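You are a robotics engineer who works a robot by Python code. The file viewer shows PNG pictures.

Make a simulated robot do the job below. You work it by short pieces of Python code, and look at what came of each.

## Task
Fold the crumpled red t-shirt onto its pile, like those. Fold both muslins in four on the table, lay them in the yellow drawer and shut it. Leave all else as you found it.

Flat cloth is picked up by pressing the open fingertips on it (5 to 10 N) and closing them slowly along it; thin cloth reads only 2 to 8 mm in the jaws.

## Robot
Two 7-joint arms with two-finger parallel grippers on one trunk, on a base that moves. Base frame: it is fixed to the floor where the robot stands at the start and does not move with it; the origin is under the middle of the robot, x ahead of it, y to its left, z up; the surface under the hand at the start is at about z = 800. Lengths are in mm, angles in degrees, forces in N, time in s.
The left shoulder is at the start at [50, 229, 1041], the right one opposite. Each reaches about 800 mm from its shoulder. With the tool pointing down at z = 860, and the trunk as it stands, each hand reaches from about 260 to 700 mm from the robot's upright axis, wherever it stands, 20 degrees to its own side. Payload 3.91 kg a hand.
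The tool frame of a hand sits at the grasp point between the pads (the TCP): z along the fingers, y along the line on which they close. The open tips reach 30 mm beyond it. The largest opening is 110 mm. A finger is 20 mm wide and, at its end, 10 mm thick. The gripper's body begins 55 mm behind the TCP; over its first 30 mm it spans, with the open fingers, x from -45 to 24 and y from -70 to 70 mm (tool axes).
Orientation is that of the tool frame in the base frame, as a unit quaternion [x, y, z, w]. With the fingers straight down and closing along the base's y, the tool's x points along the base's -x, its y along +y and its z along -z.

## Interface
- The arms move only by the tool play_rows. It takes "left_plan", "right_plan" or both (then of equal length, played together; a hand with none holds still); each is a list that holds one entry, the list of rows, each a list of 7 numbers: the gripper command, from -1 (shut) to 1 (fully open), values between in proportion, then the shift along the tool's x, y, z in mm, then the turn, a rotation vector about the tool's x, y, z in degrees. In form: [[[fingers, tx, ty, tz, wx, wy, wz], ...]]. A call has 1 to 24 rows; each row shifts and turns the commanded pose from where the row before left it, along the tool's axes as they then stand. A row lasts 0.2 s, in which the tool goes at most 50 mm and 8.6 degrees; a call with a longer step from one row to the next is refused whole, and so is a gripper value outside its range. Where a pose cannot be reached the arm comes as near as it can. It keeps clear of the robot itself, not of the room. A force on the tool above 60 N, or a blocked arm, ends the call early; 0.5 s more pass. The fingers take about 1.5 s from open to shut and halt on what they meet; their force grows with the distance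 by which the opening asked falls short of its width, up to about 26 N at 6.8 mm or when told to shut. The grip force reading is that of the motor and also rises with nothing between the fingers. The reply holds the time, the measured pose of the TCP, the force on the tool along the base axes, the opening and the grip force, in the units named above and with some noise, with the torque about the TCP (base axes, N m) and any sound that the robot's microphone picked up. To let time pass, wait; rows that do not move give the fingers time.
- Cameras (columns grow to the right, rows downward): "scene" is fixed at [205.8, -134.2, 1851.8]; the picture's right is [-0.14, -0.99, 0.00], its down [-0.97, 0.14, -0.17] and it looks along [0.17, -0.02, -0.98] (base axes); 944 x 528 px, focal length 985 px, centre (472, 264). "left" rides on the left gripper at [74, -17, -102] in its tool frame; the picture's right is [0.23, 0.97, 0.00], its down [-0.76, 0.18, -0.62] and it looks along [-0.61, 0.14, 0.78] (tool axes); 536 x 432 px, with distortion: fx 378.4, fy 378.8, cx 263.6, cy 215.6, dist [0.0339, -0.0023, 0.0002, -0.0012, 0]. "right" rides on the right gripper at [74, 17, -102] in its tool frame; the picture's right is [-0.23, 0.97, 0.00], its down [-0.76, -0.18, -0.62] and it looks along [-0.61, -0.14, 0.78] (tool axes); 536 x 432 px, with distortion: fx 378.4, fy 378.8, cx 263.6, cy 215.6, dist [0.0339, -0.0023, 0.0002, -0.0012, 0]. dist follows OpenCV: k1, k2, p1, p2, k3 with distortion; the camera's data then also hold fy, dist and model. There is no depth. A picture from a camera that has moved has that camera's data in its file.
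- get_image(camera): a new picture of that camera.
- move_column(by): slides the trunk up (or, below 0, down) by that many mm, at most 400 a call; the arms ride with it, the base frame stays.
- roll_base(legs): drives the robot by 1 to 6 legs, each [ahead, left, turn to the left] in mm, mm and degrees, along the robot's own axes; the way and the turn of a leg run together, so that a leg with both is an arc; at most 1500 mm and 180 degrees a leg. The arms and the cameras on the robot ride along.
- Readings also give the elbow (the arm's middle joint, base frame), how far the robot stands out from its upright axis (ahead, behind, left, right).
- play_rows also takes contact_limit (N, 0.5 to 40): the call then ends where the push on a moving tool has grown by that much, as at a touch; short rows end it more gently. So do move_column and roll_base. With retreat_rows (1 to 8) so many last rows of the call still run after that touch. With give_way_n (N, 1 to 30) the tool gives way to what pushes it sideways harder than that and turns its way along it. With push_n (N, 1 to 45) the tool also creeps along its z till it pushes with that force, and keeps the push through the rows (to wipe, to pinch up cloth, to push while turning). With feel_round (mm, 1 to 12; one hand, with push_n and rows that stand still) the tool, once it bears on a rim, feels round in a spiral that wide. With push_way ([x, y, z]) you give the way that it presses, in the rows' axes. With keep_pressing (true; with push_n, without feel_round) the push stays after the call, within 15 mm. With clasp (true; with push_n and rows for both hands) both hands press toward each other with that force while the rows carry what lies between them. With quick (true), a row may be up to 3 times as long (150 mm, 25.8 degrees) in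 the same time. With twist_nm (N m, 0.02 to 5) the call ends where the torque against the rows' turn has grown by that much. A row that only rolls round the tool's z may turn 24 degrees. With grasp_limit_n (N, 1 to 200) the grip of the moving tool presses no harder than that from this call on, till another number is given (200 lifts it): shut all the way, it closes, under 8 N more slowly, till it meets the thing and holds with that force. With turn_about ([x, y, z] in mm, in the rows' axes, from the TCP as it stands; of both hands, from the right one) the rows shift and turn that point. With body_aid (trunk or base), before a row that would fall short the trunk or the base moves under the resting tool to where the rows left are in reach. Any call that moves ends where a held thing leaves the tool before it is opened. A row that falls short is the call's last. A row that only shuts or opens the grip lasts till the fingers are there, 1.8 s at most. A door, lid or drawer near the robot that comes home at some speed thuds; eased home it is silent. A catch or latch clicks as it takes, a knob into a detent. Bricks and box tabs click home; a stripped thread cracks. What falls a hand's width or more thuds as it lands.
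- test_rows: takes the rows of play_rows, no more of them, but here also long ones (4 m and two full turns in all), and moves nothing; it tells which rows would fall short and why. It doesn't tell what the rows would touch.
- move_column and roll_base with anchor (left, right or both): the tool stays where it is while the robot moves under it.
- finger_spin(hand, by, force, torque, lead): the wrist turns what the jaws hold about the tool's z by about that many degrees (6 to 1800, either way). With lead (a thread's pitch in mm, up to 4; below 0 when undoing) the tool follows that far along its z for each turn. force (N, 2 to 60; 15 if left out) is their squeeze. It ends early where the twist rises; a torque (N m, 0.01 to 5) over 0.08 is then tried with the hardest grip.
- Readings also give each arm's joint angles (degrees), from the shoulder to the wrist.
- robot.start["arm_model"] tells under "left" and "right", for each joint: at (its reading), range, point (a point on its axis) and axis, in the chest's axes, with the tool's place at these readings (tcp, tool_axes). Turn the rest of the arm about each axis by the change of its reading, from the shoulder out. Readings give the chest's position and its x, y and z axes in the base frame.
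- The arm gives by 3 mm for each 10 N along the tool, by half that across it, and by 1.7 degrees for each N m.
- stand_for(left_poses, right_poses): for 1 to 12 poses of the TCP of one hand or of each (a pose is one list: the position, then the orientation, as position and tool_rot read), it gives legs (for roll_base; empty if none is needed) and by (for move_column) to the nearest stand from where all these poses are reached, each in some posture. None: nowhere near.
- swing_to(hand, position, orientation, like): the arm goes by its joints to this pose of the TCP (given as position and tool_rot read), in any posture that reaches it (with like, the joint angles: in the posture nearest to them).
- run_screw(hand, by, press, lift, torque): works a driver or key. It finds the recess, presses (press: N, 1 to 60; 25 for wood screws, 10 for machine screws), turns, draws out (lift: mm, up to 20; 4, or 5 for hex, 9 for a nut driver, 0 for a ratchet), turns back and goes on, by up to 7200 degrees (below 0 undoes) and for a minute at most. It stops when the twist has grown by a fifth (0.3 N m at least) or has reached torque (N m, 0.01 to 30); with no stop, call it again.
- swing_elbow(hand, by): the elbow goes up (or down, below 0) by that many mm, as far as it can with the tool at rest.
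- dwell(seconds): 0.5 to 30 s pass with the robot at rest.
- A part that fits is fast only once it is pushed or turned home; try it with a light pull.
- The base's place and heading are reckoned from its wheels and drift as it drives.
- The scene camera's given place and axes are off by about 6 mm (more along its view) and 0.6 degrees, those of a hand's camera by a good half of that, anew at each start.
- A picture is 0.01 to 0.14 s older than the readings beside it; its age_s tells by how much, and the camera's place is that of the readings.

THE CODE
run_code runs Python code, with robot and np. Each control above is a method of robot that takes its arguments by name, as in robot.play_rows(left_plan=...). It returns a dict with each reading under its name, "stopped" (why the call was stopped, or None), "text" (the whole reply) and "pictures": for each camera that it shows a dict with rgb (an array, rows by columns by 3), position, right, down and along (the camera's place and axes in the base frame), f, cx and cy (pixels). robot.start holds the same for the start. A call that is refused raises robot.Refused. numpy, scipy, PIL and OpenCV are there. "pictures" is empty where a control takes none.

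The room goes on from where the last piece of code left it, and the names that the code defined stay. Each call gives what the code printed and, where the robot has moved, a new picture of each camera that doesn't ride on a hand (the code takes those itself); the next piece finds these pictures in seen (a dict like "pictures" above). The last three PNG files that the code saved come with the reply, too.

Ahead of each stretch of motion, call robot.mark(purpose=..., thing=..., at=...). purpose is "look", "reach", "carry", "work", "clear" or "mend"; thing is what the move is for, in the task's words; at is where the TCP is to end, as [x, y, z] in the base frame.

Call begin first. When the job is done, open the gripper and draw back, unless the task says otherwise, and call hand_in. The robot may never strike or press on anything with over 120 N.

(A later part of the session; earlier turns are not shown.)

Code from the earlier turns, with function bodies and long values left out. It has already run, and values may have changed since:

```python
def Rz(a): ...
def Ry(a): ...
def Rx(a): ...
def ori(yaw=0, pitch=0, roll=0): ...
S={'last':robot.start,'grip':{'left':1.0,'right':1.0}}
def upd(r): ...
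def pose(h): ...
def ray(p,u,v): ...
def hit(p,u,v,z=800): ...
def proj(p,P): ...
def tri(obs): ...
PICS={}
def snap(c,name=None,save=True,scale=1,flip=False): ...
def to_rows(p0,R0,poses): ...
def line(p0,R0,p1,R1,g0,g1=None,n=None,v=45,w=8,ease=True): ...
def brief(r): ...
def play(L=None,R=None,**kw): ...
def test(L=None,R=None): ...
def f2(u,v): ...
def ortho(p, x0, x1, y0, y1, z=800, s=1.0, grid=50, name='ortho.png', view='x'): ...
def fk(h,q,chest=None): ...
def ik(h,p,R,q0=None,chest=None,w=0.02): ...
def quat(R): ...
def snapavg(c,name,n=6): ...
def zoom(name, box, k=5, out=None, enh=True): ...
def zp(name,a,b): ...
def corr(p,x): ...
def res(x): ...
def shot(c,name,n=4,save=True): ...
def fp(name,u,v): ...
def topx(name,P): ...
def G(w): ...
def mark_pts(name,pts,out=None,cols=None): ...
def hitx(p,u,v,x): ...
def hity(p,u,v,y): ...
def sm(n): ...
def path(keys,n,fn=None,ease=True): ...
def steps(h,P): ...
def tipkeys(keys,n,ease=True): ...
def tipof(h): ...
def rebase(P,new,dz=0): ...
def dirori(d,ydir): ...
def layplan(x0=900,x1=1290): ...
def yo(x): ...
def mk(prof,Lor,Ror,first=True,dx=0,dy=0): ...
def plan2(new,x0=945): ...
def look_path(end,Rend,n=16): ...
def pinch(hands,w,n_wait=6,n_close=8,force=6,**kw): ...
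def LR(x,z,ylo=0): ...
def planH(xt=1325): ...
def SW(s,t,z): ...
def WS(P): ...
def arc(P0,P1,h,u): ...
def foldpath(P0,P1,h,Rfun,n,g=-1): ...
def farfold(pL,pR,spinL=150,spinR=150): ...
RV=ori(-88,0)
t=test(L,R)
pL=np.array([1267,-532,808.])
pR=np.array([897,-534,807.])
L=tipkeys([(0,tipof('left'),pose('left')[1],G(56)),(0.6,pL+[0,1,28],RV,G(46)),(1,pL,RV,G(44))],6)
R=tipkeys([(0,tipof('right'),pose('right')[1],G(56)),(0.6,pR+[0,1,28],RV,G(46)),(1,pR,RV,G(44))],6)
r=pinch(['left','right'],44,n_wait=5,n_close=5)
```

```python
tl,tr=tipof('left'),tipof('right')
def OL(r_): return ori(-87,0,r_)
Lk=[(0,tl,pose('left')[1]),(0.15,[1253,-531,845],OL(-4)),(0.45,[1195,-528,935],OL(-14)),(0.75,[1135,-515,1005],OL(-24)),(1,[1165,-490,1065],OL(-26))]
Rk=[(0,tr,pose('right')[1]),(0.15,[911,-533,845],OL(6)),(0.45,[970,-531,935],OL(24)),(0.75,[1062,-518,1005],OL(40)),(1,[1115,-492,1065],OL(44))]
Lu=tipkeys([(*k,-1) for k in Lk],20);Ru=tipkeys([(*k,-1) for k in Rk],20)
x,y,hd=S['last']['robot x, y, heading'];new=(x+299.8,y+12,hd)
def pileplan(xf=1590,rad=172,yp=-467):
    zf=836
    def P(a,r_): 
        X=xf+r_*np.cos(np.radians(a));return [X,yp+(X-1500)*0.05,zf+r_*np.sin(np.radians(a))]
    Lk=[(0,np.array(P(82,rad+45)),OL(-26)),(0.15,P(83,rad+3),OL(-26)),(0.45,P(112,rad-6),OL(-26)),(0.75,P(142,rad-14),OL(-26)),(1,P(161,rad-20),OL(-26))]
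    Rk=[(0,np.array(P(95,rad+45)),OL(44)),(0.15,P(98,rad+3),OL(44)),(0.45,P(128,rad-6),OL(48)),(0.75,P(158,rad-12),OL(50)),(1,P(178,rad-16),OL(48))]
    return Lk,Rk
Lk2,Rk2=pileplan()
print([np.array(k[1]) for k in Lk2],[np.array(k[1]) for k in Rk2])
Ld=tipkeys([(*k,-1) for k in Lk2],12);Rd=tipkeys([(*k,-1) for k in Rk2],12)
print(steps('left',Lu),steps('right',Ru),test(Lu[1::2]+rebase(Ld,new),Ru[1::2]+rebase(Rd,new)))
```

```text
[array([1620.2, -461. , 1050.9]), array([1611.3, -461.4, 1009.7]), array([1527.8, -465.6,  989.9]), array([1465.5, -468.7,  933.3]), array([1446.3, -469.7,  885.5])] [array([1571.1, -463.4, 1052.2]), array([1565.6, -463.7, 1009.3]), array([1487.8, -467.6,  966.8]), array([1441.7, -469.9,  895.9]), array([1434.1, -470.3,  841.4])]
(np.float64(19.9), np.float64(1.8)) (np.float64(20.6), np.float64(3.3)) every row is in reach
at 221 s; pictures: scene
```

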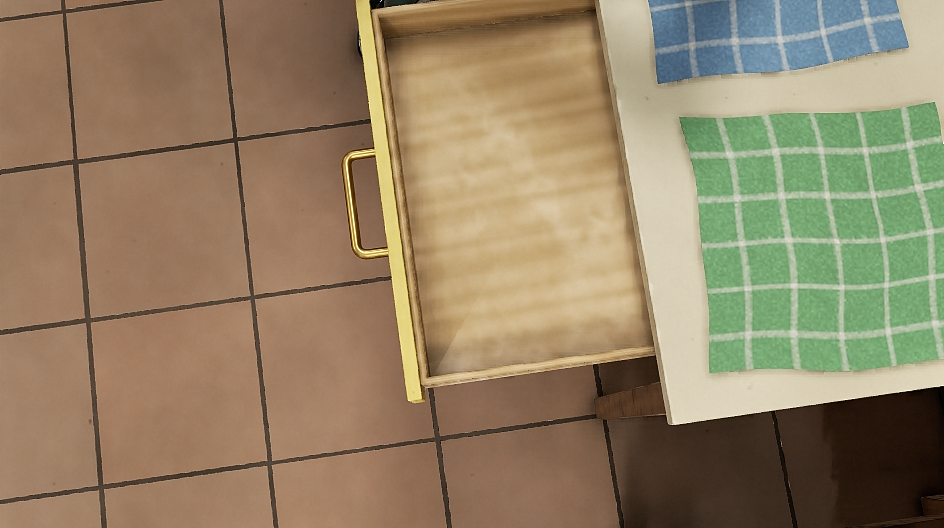

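```python
robot.mark(purpose='work',thing='red t-shirt: fold it in half, hanging',at=Lu[-1][0].tolist())
r=play(L=Lu[:10],R=Ru[:10]);brief(r);shot('left','l42',n=2);shot('right','r42',n=2)
```

```text
t=223.1 stopped=None
 left: p=[1191.7, -526.9, 972.8] q=[0.682, 0.72, -0.093, -0.092] F=[0.0, 0.1, -0.4] w=2.3 gf=25.4 J=[96.8, 37.9, -104.9, 109.2, 97.2, -64.1, 69.6]
 right: p=[970.4, -531.6, 971.8] q=[0.67, 0.706, 0.169, 0.155] F=[0.3, 0.0, -0.3] w=4.2 gf=25.3 J=[72.8, 53.0, -78.4, 112.0, 95.0, -69.9, 54.4]
 base=[1087.8, -107.0, -87.7] chest=[1090.9, -108.0, 1192.3]
at 223 s; pictures: scene, l42.png, r42.png
```

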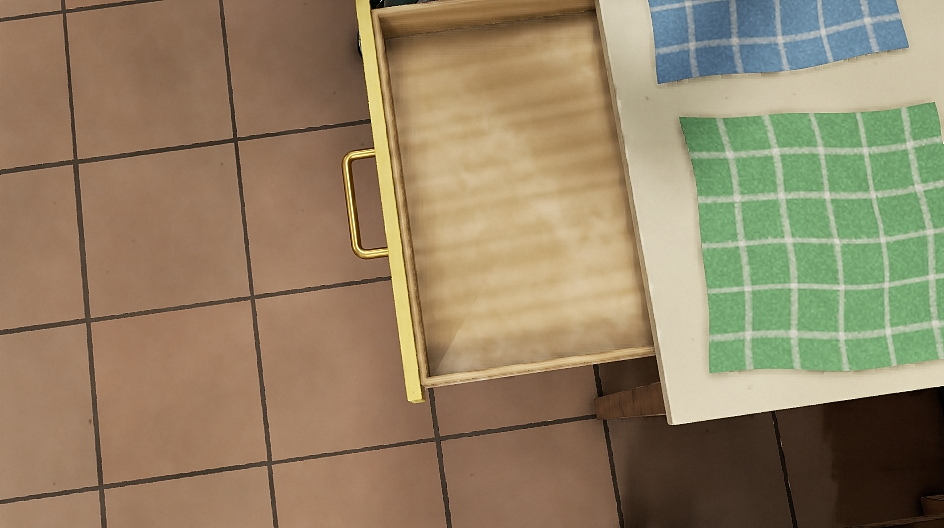

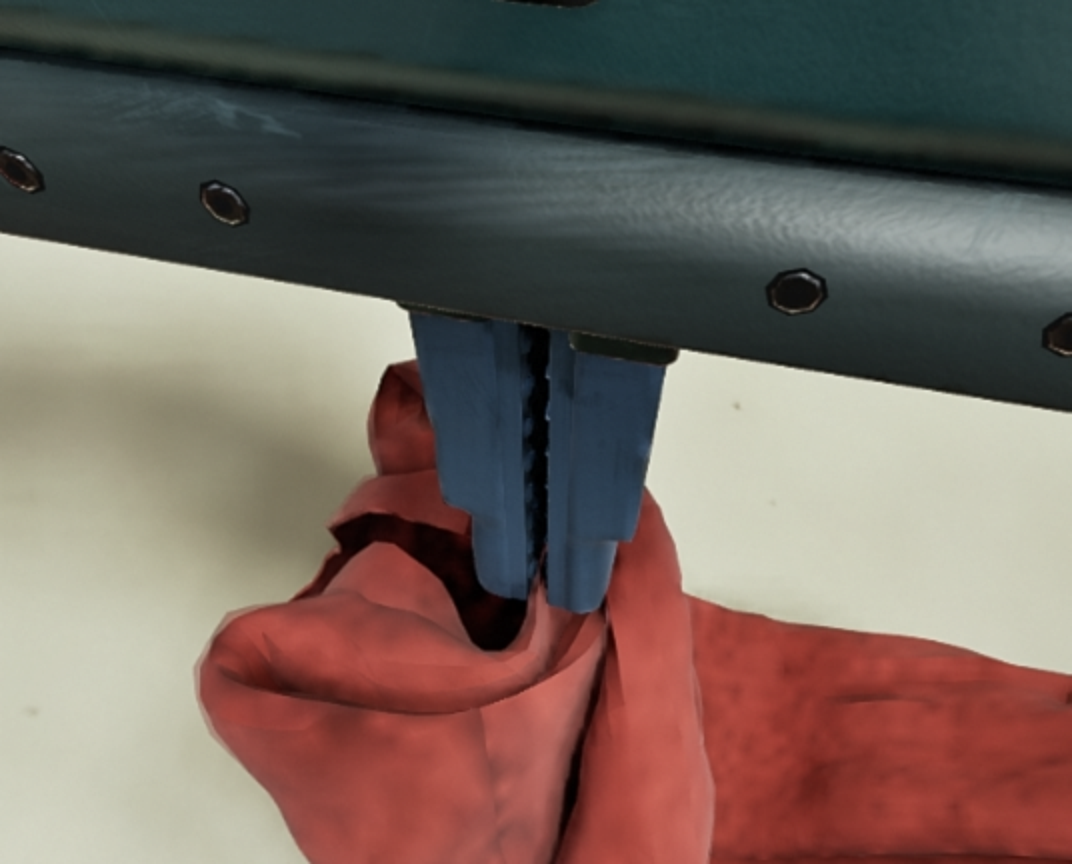

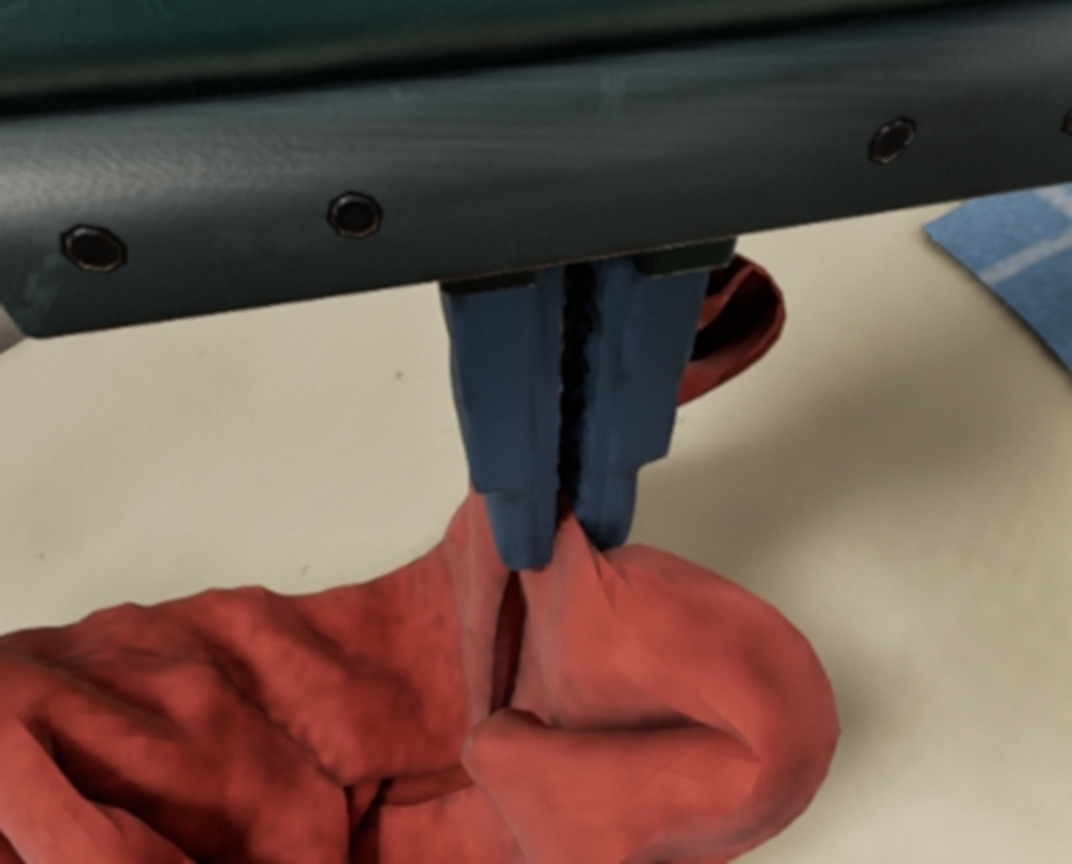

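```python
r=play(L=Lu[10:],R=Ru[10:]);brief(r);shot('left','l43',n=2);shot('right','r43',n=2)
```

```text
t=228.1 stopped=None
 left: p=[1178.7, -488.8, 1092.4] q=[0.669, 0.708, -0.162, -0.155] F=[-0.3, -0.2, -0.5] w=2.3 gf=25.3 J=[105.4, 45.4, -94.1, 118.1, 110.8, -66.3, 71.9]
 right: p=[1093.7, -492.5, 1086.2] q=[0.637, 0.673, 0.271, 0.258] F=[0.0, -0.1, -0.4] w=4.2 gf=25.9 J=[78.7, 41.5, -71.1, 118.1, 100.2, -61.7, 72.4]
 base=[1087.8, -107.0, -87.7] chest=[1091.0, -108.0, 1193.2]
at 229 s; pictures: scene, l43.png, r43.png
```

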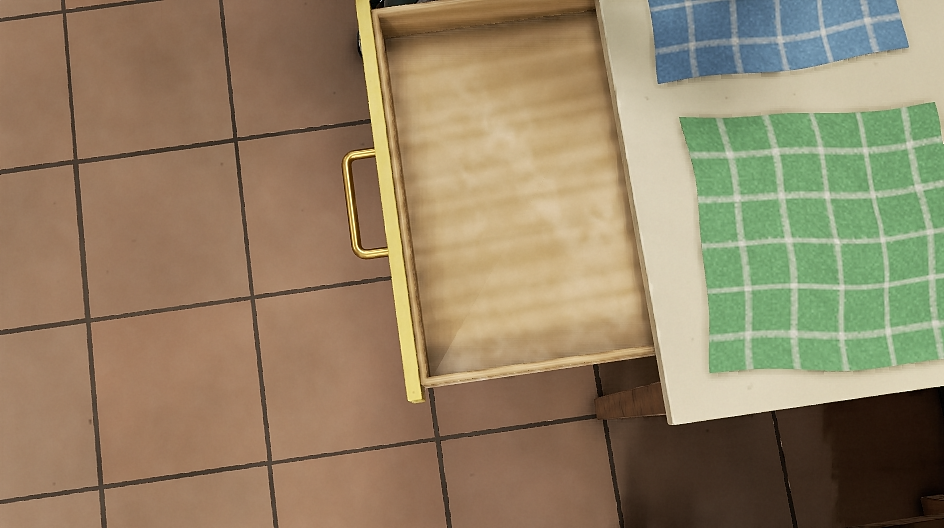

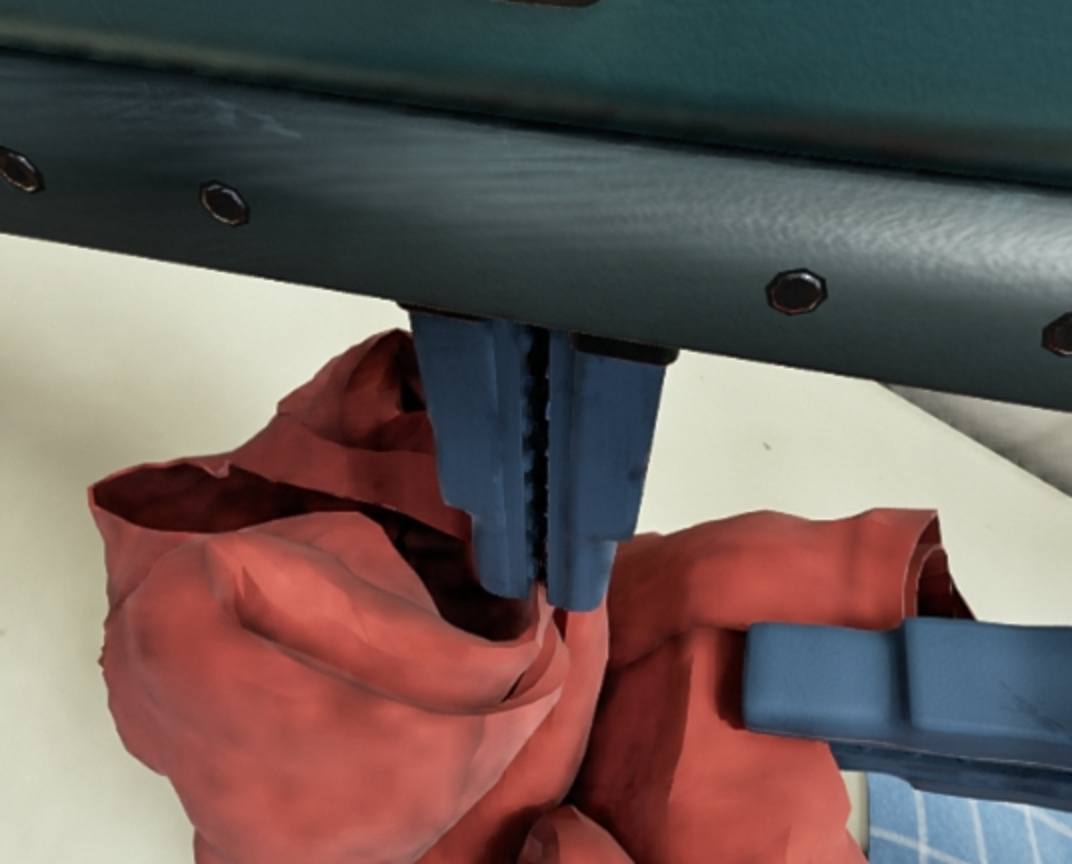

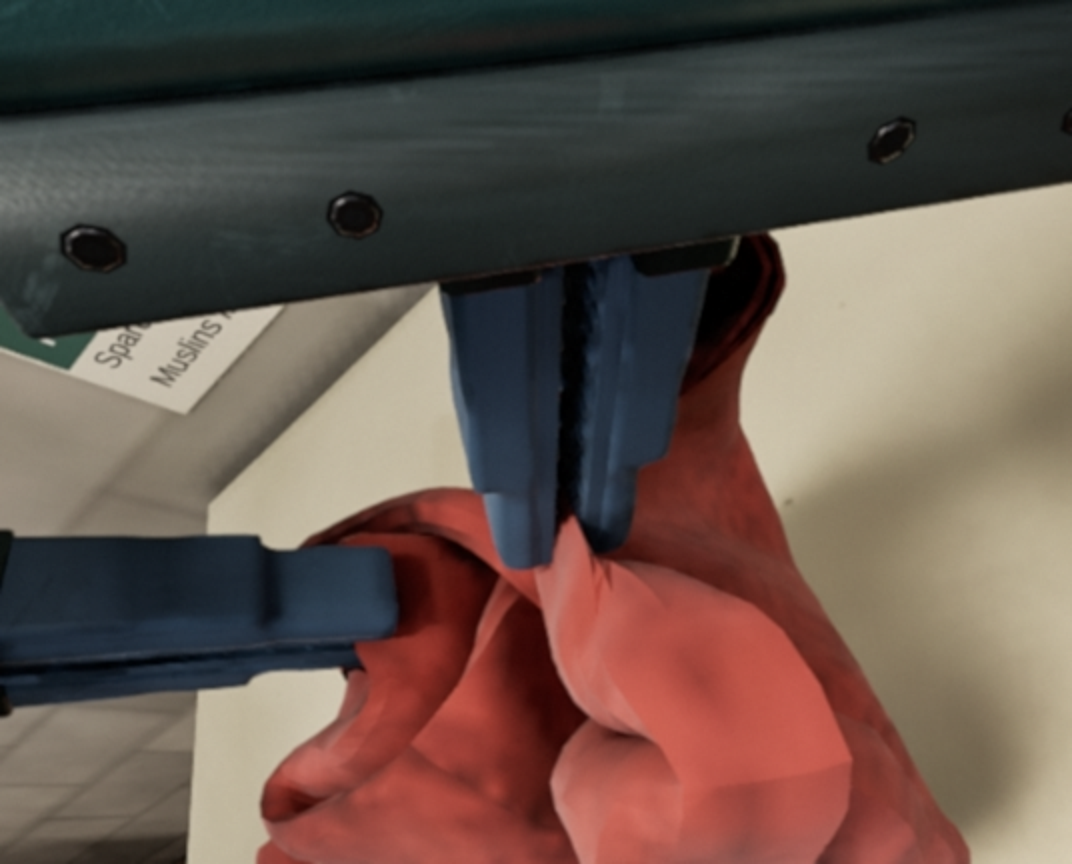

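```python
robot.mark(purpose='carry',thing='red t-shirt',at=[1446,-470,880])
r=upd(robot.roll_base(legs=[[0,300,0]]));brief(r);print(r.get('cut short'))
shot('left','l44',n=2);shot('right','r44',n=2)
```

```text
t=231.6 stopped=None
 left: p=[1470.8, -476.7, 1091.7] q=[0.668, 0.71, -0.162, -0.155] F=[-0.4, 0.1, -0.5] w=2.3 gf=25.4 J=[105.4, 45.5, -94.2, 118.0, 110.7, -66.3, 71.7]
 right: p=[1385.8, -480.2, 1085.9] q=[0.636, 0.675, 0.271, 0.257] F=[0.1, -0.1, -0.2] w=4.2 gf=25.9 J=[78.7, 41.5, -71.1, 118.1, 100.2, -61.7, 72.3]
 base=[1382.6, -96.5, -87.7] chest=[1381.6, -95.6, 1193.1]
None
at 232 s; pictures: scene, l44.png, r44.png
```

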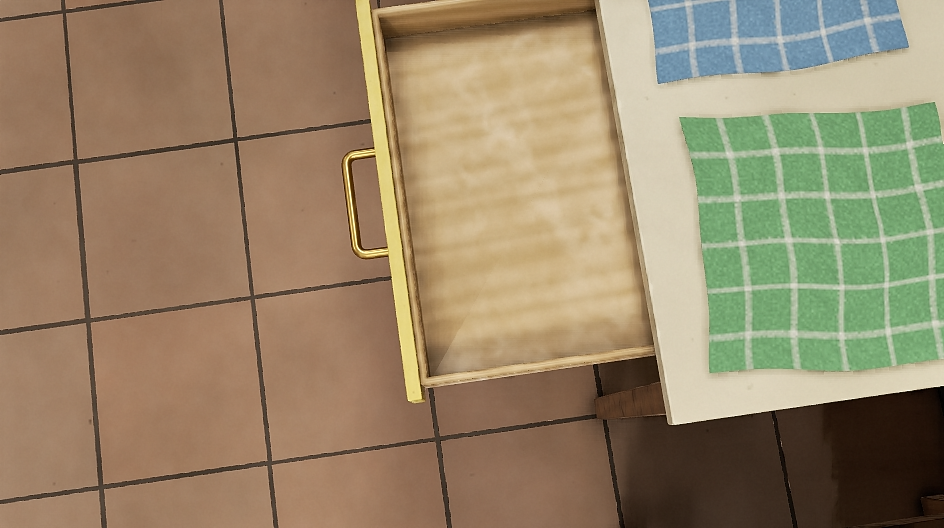

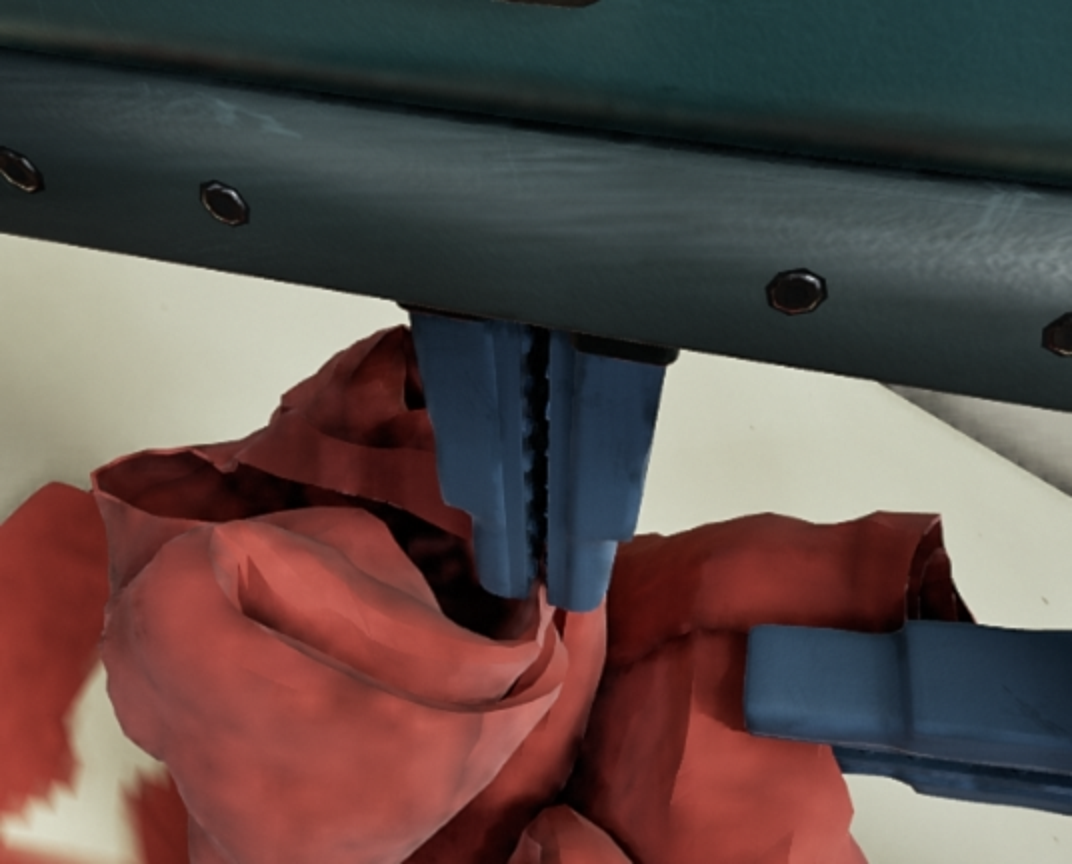

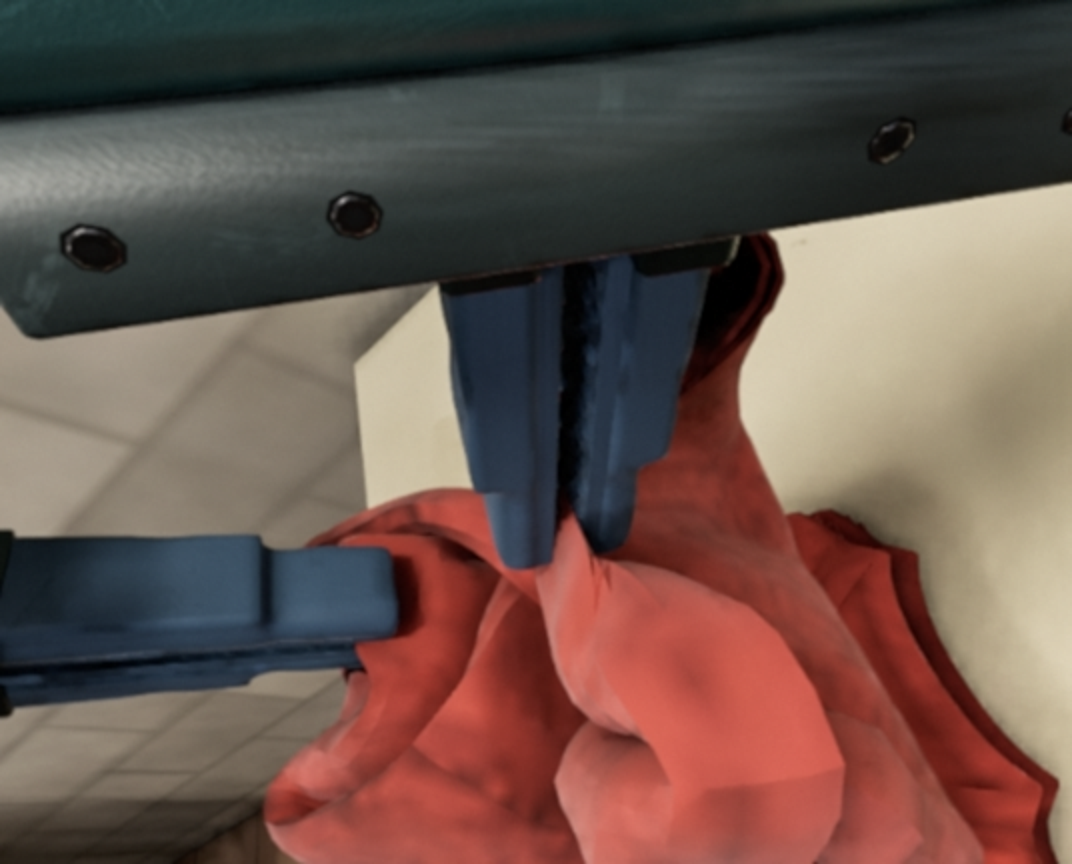

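```python
print([hit(*fp('r44',*uv),829) for uv in [(890,552),(1040,785)]],hit(*fp('l44',52,483),828))
print('before',[hit(*fp('l39',*uv),829) for uv in [(200,607),(152,797)]],[hit(*fp('l2',*uv),828) for uv in [(134,480),(44,738),(346,787),(398,499)]])
```

```text
[array([1405. , -528.3,  829. ]), array([1396. , -430.6,  829. ])] [1612.8 -533.8  828. ]
before [array([1400. , -523.3,  829. ]), array([1390.8, -423.8,  829. ])] [array([1616. , -536.4,  828. ]), array([1600.1, -368.7,  828. ]), array([1405.3, -384.9,  828. ]), array([1427.5, -561.8,  828. ])]
at 232 s; pictures: none, as the robot has not moved
```

```python
def PP(x,z): return [x,-466+(x-1503)*0.1,z]
def OP(r_): return ori(-84.5,0,r_)
Lk=[(0,tipof('left'),pose('left')[1]),(0.25,PP(1610,1062),OP(-26)),(0.42,PP(1614,1013),OP(-26)),(0.62,PP(1548,988),OP(-26)),(0.82,PP(1480,940),OP(-26)),(1,PP(1447,888),OP(-26))]
Rk=[(0,tipof('right'),pose('right')[1]),(0.25,PP(1560,1062),OP(44)),(0.42,PP(1566,1013),OP(44)),(0.62,PP(1505,960),OP(47)),(0.82,PP(1455,895),OP(49)),(1,PP(1430,843),OP(48))]
Ld=tipkeys([(*k,-1) for k in Lk],24);Rd=tipkeys([(*k,-1) for k in Rk],24)
t=test(Ld,Rd);print(t,steps('left',Ld),steps('right',Rd))
if 'every row' in t:
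    robot.mark(purpose='carry',thing='red t-shirt onto its pile',at=Ld[-1][0].tolist())
    r=play(L=Ld,R=Rd);brief(r);shot('left','l45',n=2);shot('right','r45',n=2)
```

```text
every row is in reach (np.float64(36.8), np.float64(0.4)) (np.float64(36.7), np.float64(0.7))
t=238.0 stopped=None
 left: p=[1459.5, -470.7, 914.0] q=[0.655, 0.721, -0.167, -0.152] F=[-0.1, 0.3, -0.1] w=2.3 gf=25.4 J=[85.4, 42.2, -106.3, 117.4, 83.2, -48.8, 77.8]
 right: p=[1406.9, -474.9, 862.6] q=[0.614, 0.675, 0.302, 0.275] F=[0.0, -0.2, 0.7] w=4.2 gf=25.8 J=[55.5, 37.0, -86.0, 104.1, 88.4, -38.9, 49.6]
 base=[1382.4, -96.5, -87.7] chest=[1381.2, -95.6, 1194.3]
at 238 s; pictures: scene, l45.png, r45.png
```

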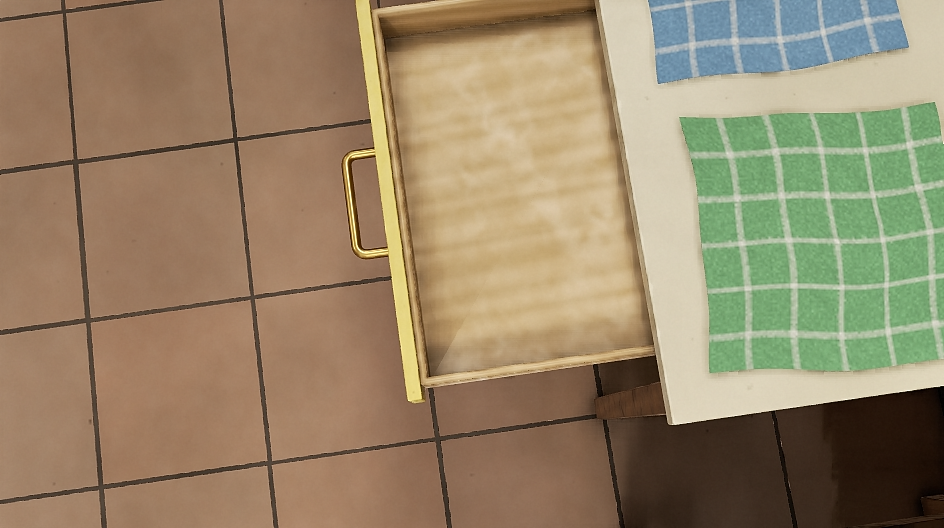

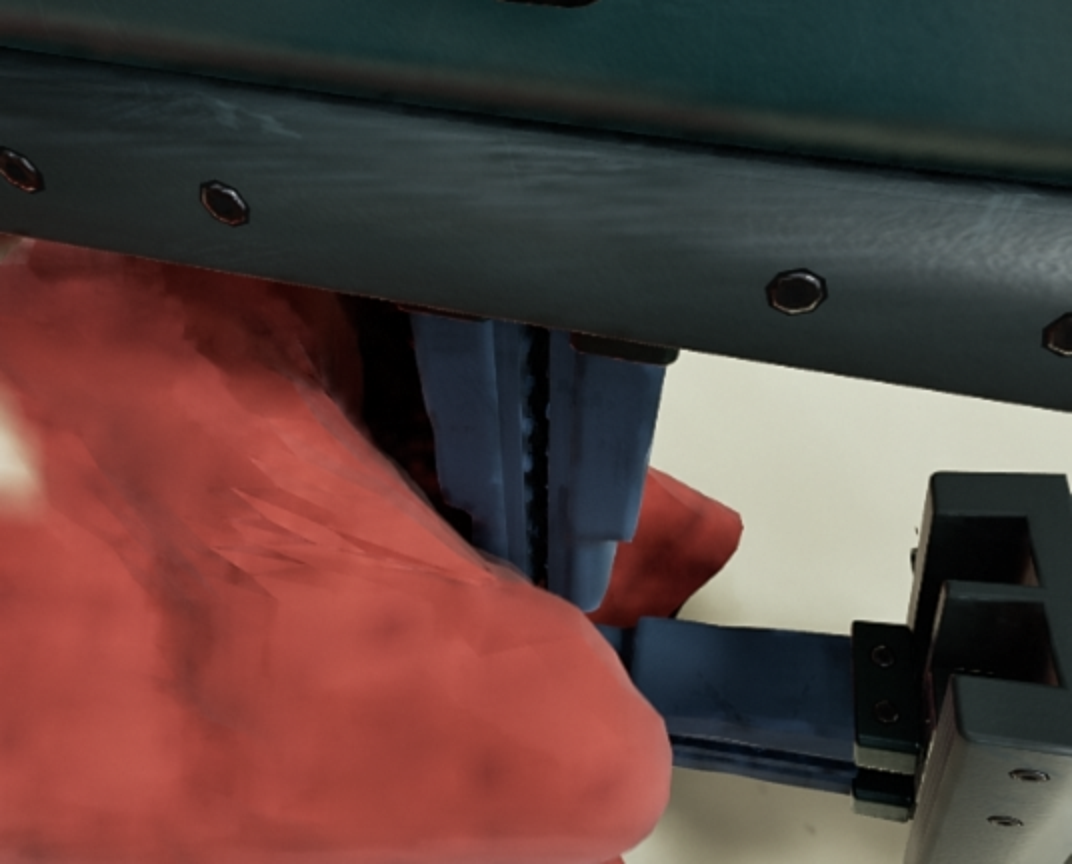

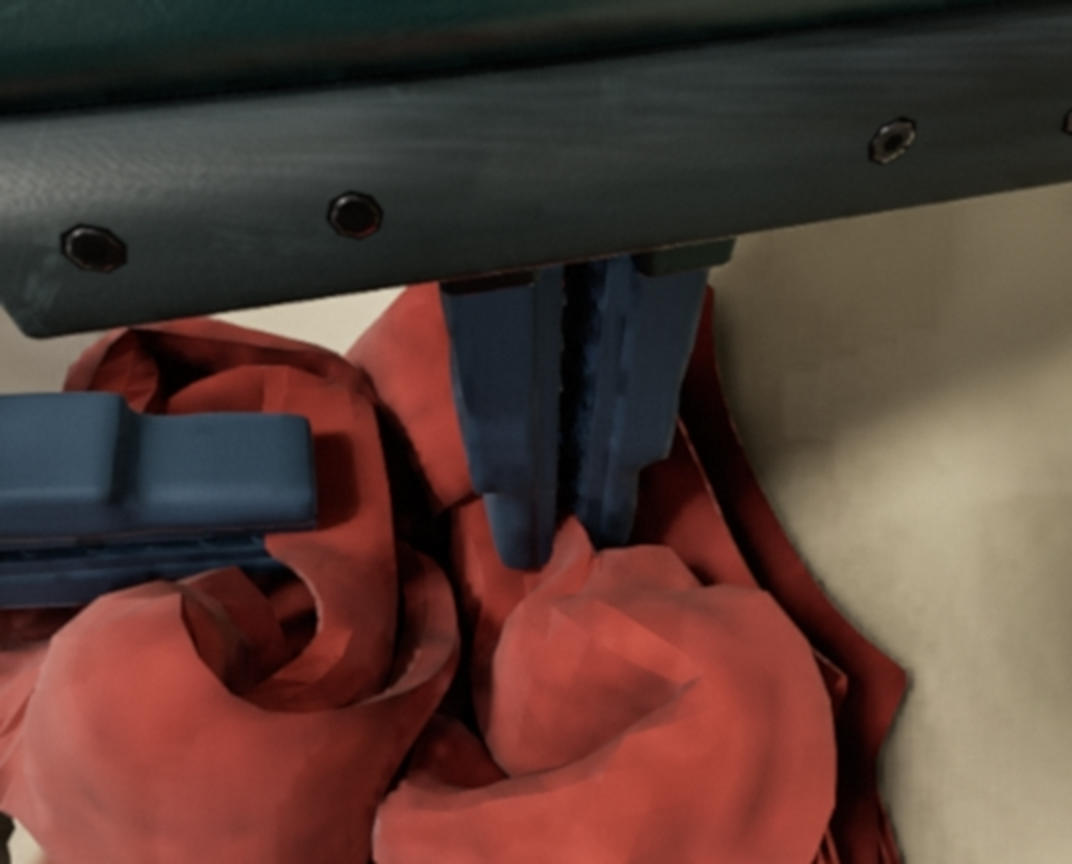

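```python
pr,Rr=pose('right');tr=tipof('right');pl,Rl=pose('left');tl=tipof('left')
Rend=ori(-35,0)
R=[(pr,Rr,G(24))]+tipkeys([(0,tr,Rr,G(24)),(0.3,tr-55*Rr[:,2]+[-8,0,0],Rr,G(30)),(1,[1270,-430,960],Rend,G(100))],14)
L=[(pl,Rl,-1)]+tipkeys([(0,tl,Rl,-1),(0.35,tl+[-2,0,0],Rl,-1),(1,PP(1418,866),OP(12),-1)],14)
t=test(L,R);print(t,steps('left',L),steps('right',R))
if 'every row' in t:
    robot.mark(purpose='carry',thing='red t-shirt onto its pile',at=L[-1][0].tolist())
    r=play(L=L,R=R);brief(r);shot('left','l46',n=2);shot('right','r46',n=2)
```

```text
every row is in reach (np.float64(8.1), np.float64(4.7)) (np.float64(16.6), np.float64(7.8))
t=244.4 stopped=None
 left: p=[1412.0, -474.3, 896.2] q=[0.67, 0.735, 0.077, 0.069] F=[0.0, 0.2, 0.1] w=2.3 gf=25.3 J=[92.3, 8.1, -111.8, 98.0, 89.9, -80.3, 92.3]
 right: p=[1270.7, -430.4, 991.0] q=[0.302, 0.953, -0.001, -0.003] F=[0.0, -0.3, 0.0] w=100.4 gf=0.1 J=[89.6, 42.0, -91.0, 128.9, 89.0, -89.6, 34.4]
 base=[1382.4, -96.5, -87.7] chest=[1381.4, -95.9, 1187.7]
at 245 s; pictures: scene, l46.png, r46.png
```

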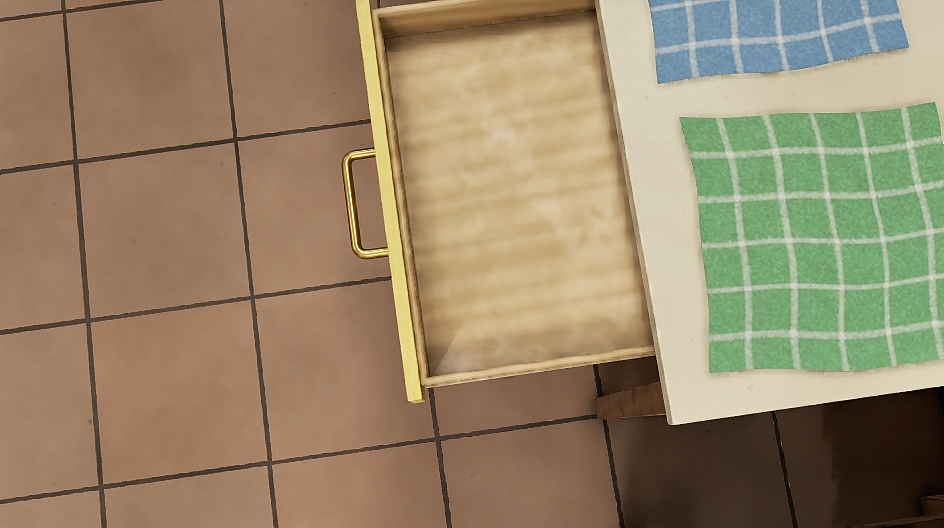

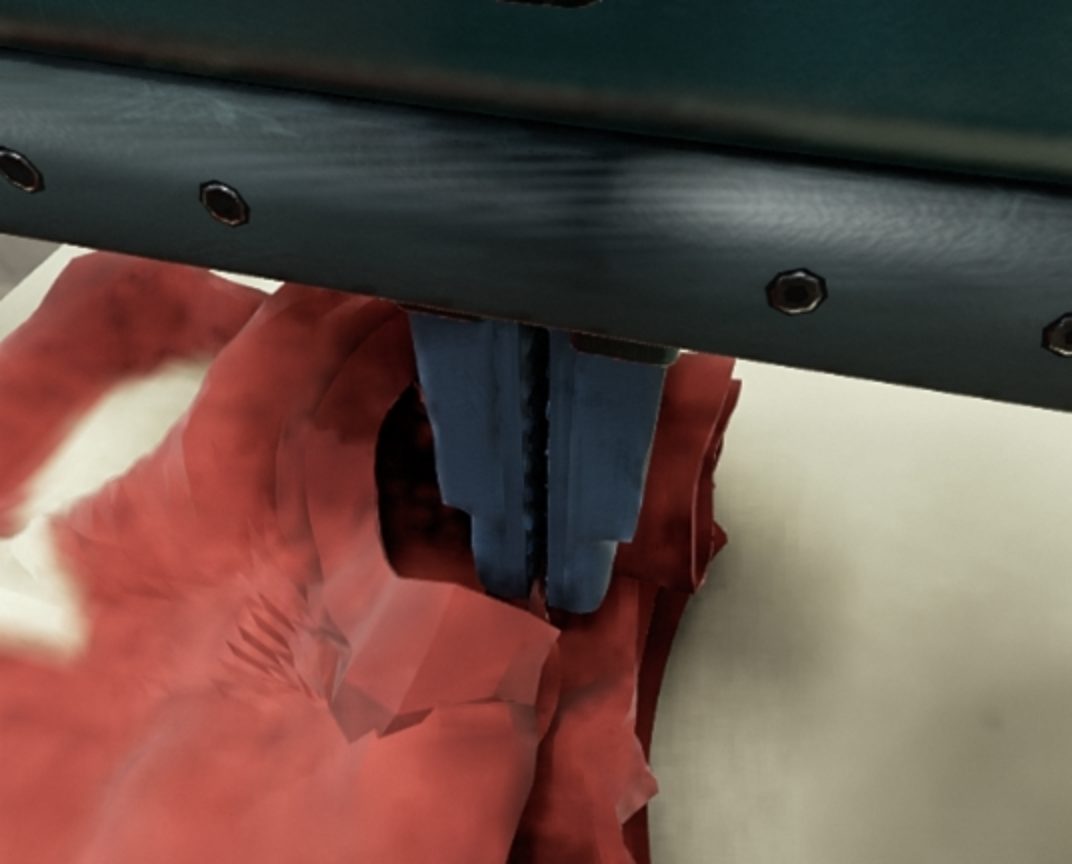

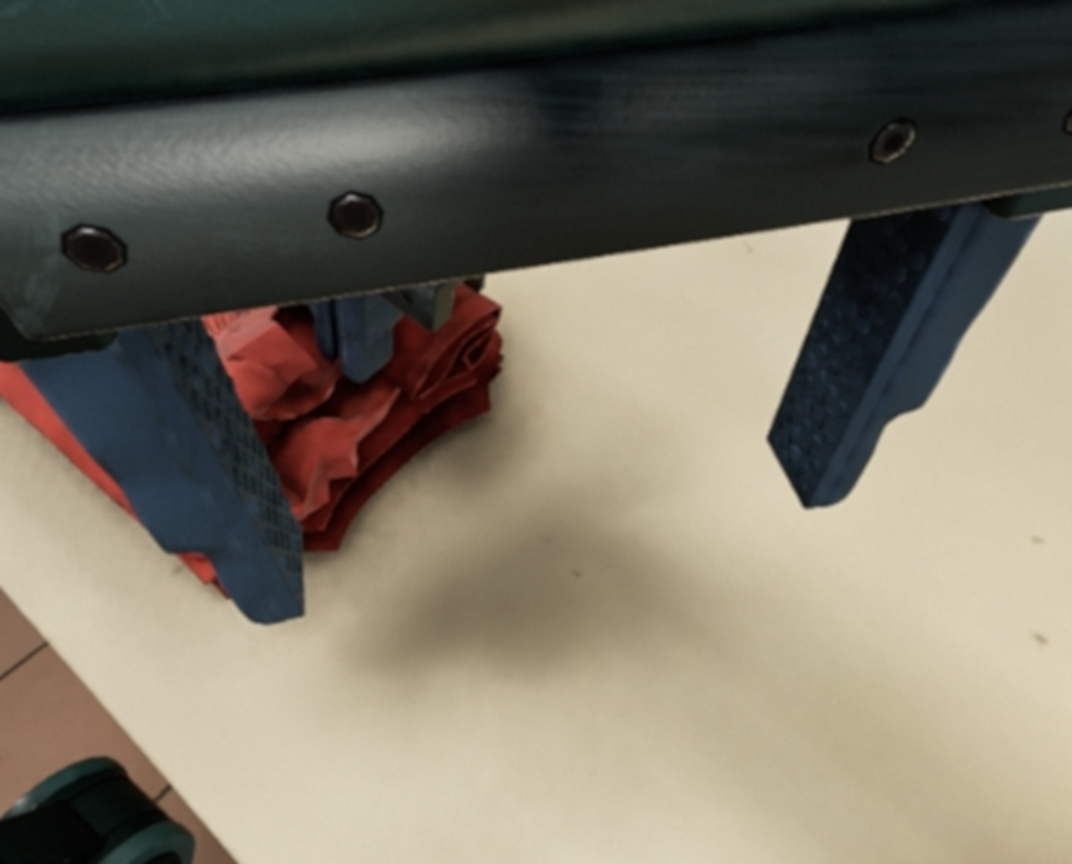

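```python
pl,Rl=pose('left');tl=tipof('left')
P1=np.array(PP(1414,858));R1=OP(26)
L=tipkeys([(0,tl,Rl,-1),(1,P1,R1,-1)],3)+[(P1-30*R1[:,2],R1,G(18))]+tipkeys([(0,P1,R1,G(18)),(0.3,P1+[-32,0,52],OP(18),G(24)),(1,[1480,-440,1060],ori(-90,-12),1)],13)
t=test(L);print(t,steps('left',L))
if 'every row' in t:
    robot.mark(purpose='clear',thing='red t-shirt',at=L[-1][0].tolist())
    r=play(L=L);brief(r);shot('left','l47');shot('right','r47');ortho(PICS['l47'],1340,1680,-620,-330,z=855,s=3,view='-y',grid=25)
```

```text
left hand would fall short: row 3, 5, 6, 7 (row 3: the arm would meet the other arm; short by 5.0 mm and 4.0 degrees; another posture of the arm reaches the last pose; with body_aid the robot looks for a place from which the rows are in reach) (np.float64(29.9), np.float64(4.7))
at 247 s; pictures: scene
```

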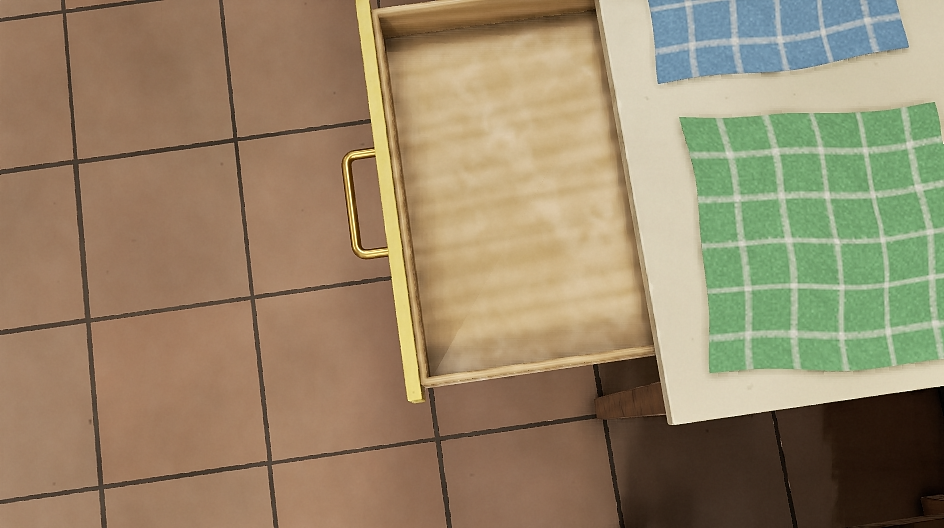

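```python
L=tipkeys([(0,tl,Rl,-1),(1,P1,R1,-1)],6)+[(P1-30*R1[:,2],R1,G(18))]+tipkeys([(0,P1,R1,G(18)),(0.3,P1+[-32,0,52],OP(18),G(24)),(1,[1480,-440,1060],ori(-90,-12),1)],13)
R=line(*pose('right'),[1215,-480,930],ori(-2,22),G(100),1,n=7)
t=test(L,R);print(t,steps('left',L),steps('right',R))
if 'every row' in t:
    robot.mark(purpose='clear',thing='red t-shirt',at=L[-1][0].tolist())
    r=play(L=L,R=R);brief(r);shot('left','l47');shot('right','r47');ortho(PICS['l47'],1340,1680,-620,-330,z=855,s=3,view='-y',grid=25)
```

```text
every row is in reach (np.float64(29.9), np.float64(3.2)) (np.float64(17.8), np.float64(7.4))
t=253.8 stopped=None
 left: p=[1479.2, -445.3, 1089.1] q=[0.701, 0.705, 0.076, -0.072] F=[-0.3, 0.2, -0.2] w=110.0 gf=0.0 J=[104.2, 30.9, -90.1, 109.8, 115.6, -95.6, 77.9]
 right: p=[1215.3, -480.0, 929.5] q=[0.016, 0.981, -0.004, 0.192] F=[0.3, 0.0, 0.3] w=109.2 gf=0.0 J=[75.6, 63.4, -90.2, 121.5, 88.6, -62.8, -30.1]
 base=[1382.3, -96.5, -87.7] chest=[1381.3, -95.7, 1188.7]
at 254 s; pictures: scene, l47.png, r47.png, ortho.png
```

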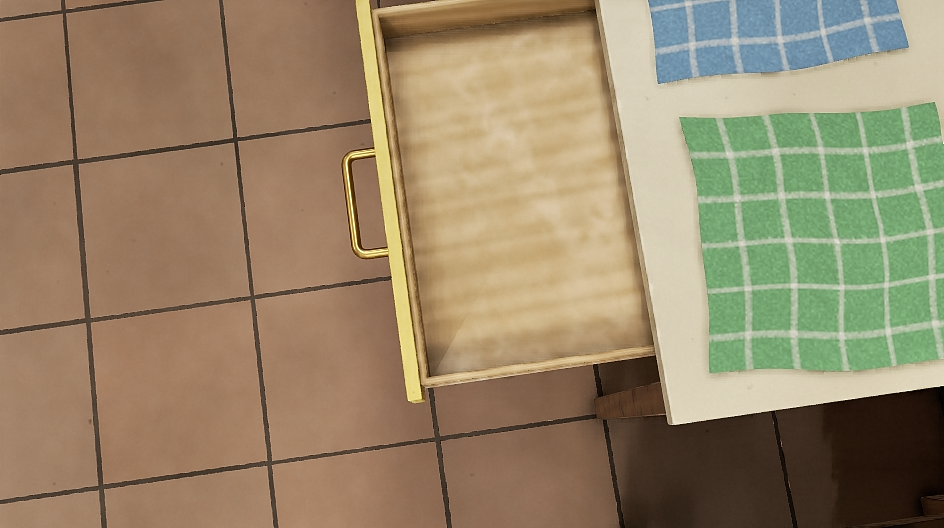

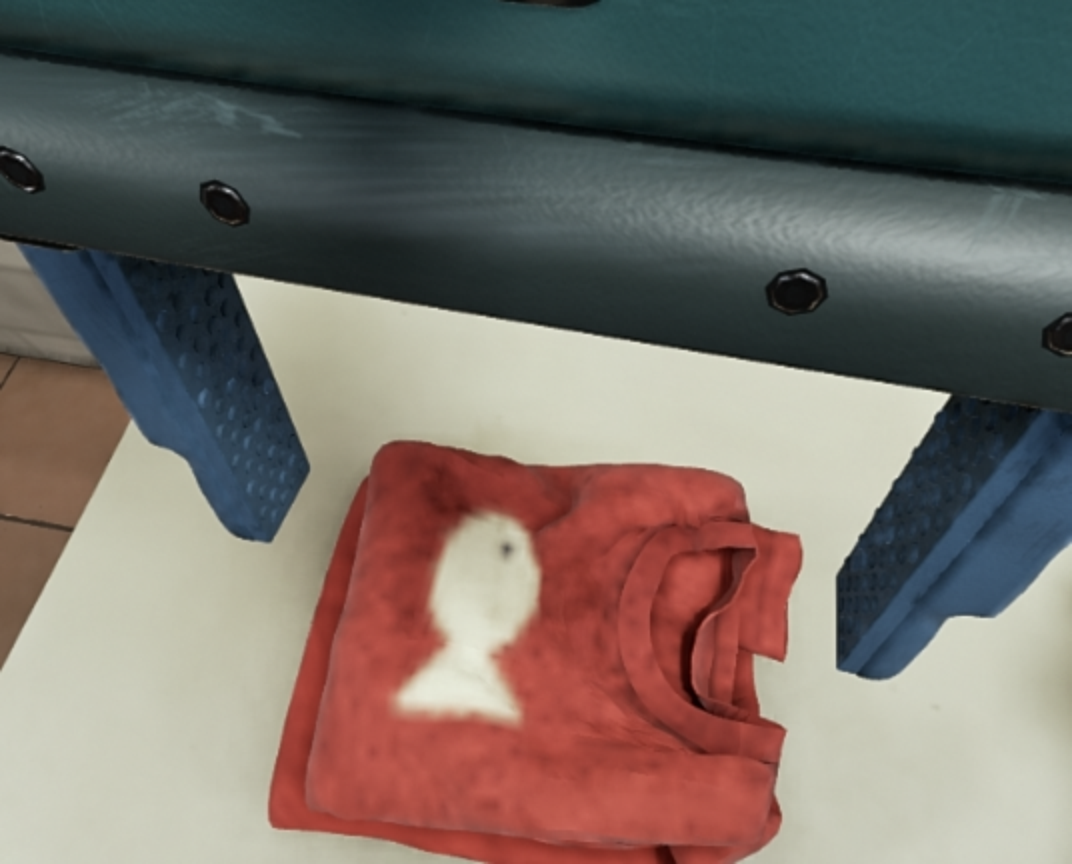

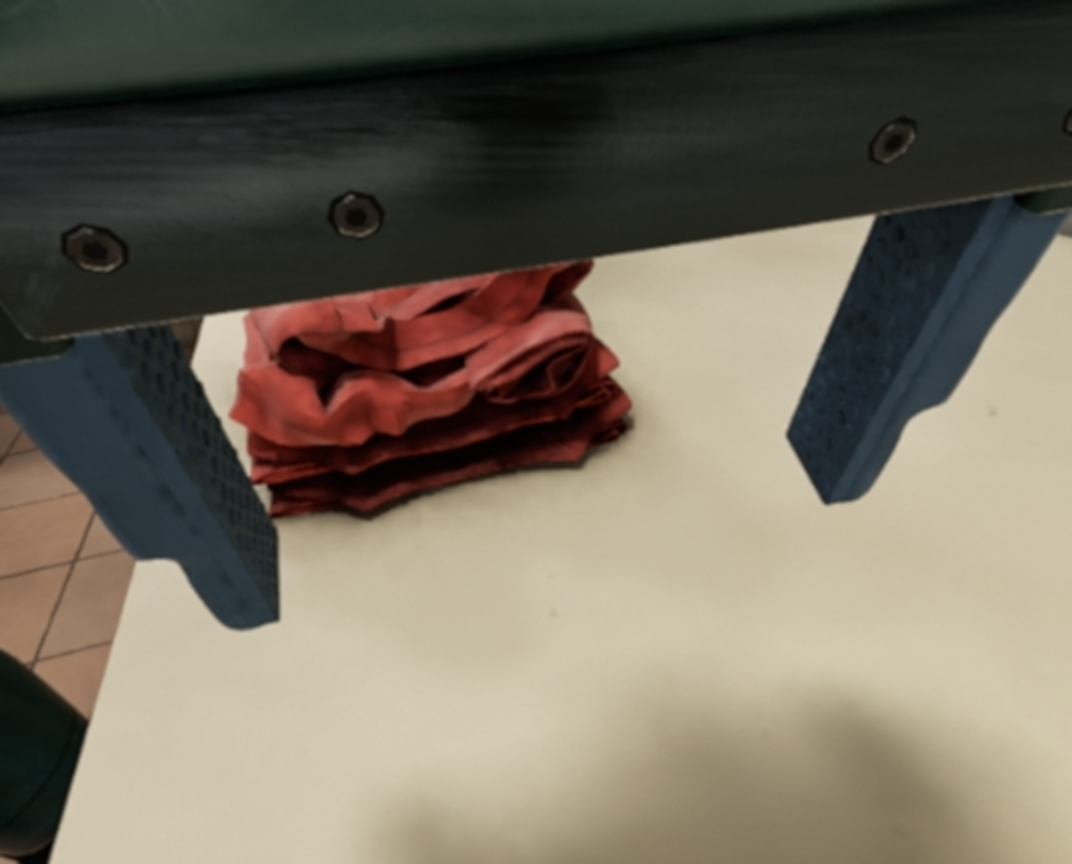

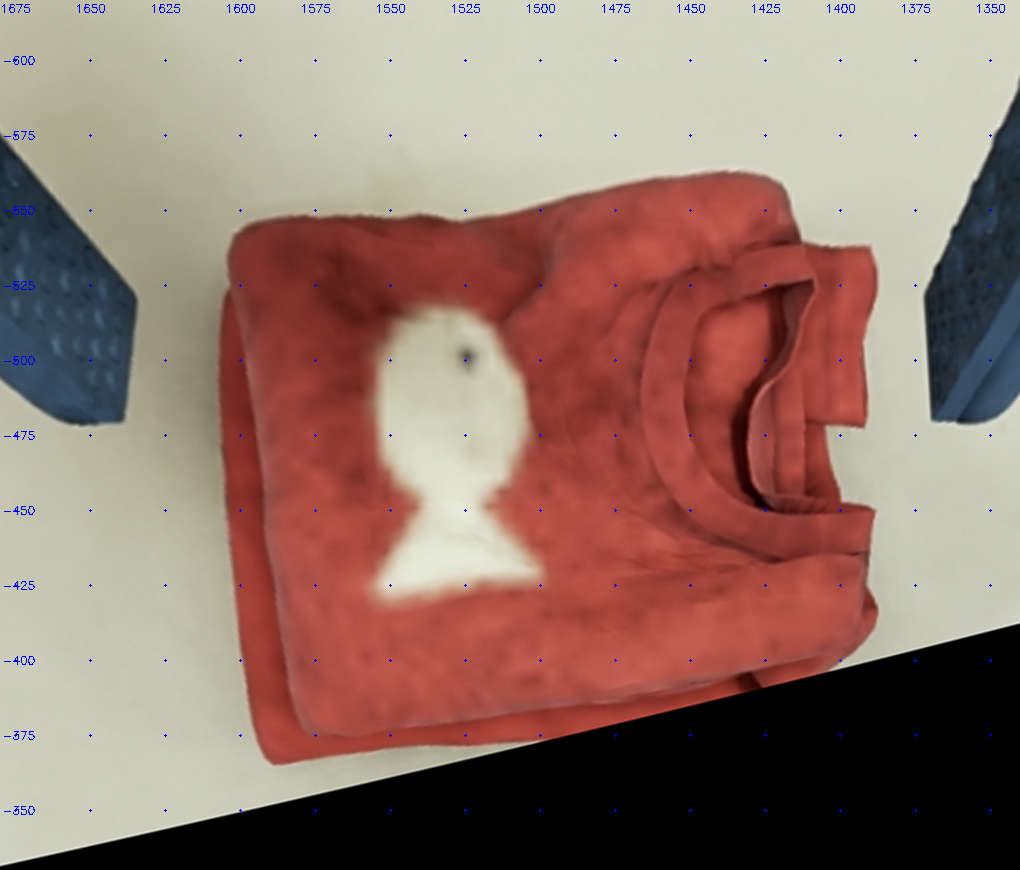

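```python
zoom('r47',(210,240,650,540),5)
for n,a,b in [('near neck',(786,729),(386,320)),('near neck2',(779,762),(345,330)),('hem far corner',(800,537),(590,332)),('hem flap',(783,659),(470,385)),('far sh',(742,485),(590,262)),('far neck',(757,548),(520,275)),('near sh',(772,768),(280,350))]:
    X,e=tri([fp('l47',*a),fp('r47',*b)]);print(n,X,np.round(e,1))
shot('left','l47',save=False)
for n,a,b in [('tail corner',(522,721),(72,660)),('fish head',(488,511),(205,358)),('far fold corner',(385,445),(80,252))]:
    X,e=tri([fp('l47',*a),fp('l46',*b)]);print(n,X,np.round(e,1))
```

```text
near neck [1395.4 -450.4  886.3] [4.8 4.8]
near neck2 [1396.7 -436.1  885. ] [2.7 2.7]
hem far corner [1391.8 -534.9  867.5] [2.5 2.5]
hem flap [1391.9 -481.6  853.6] [2.3 2.3]
far sh [1422.6 -545.7  887.2] [2.3 2.3]
far neck [1414.  -514.1  890.3] [0. 0.]
near sh [1397.  -422.1  882.7] [9. 9.]
tail corner [1495.8 -427.2  878.6] [1.6 1.6]
fish head [1535.2 -513.9  869.1] [0.7 0.7]
far fold corner [1587.3 -532.1  886.7] [3.3 3.3]
at 254 s; pictures: z_r47.png
```

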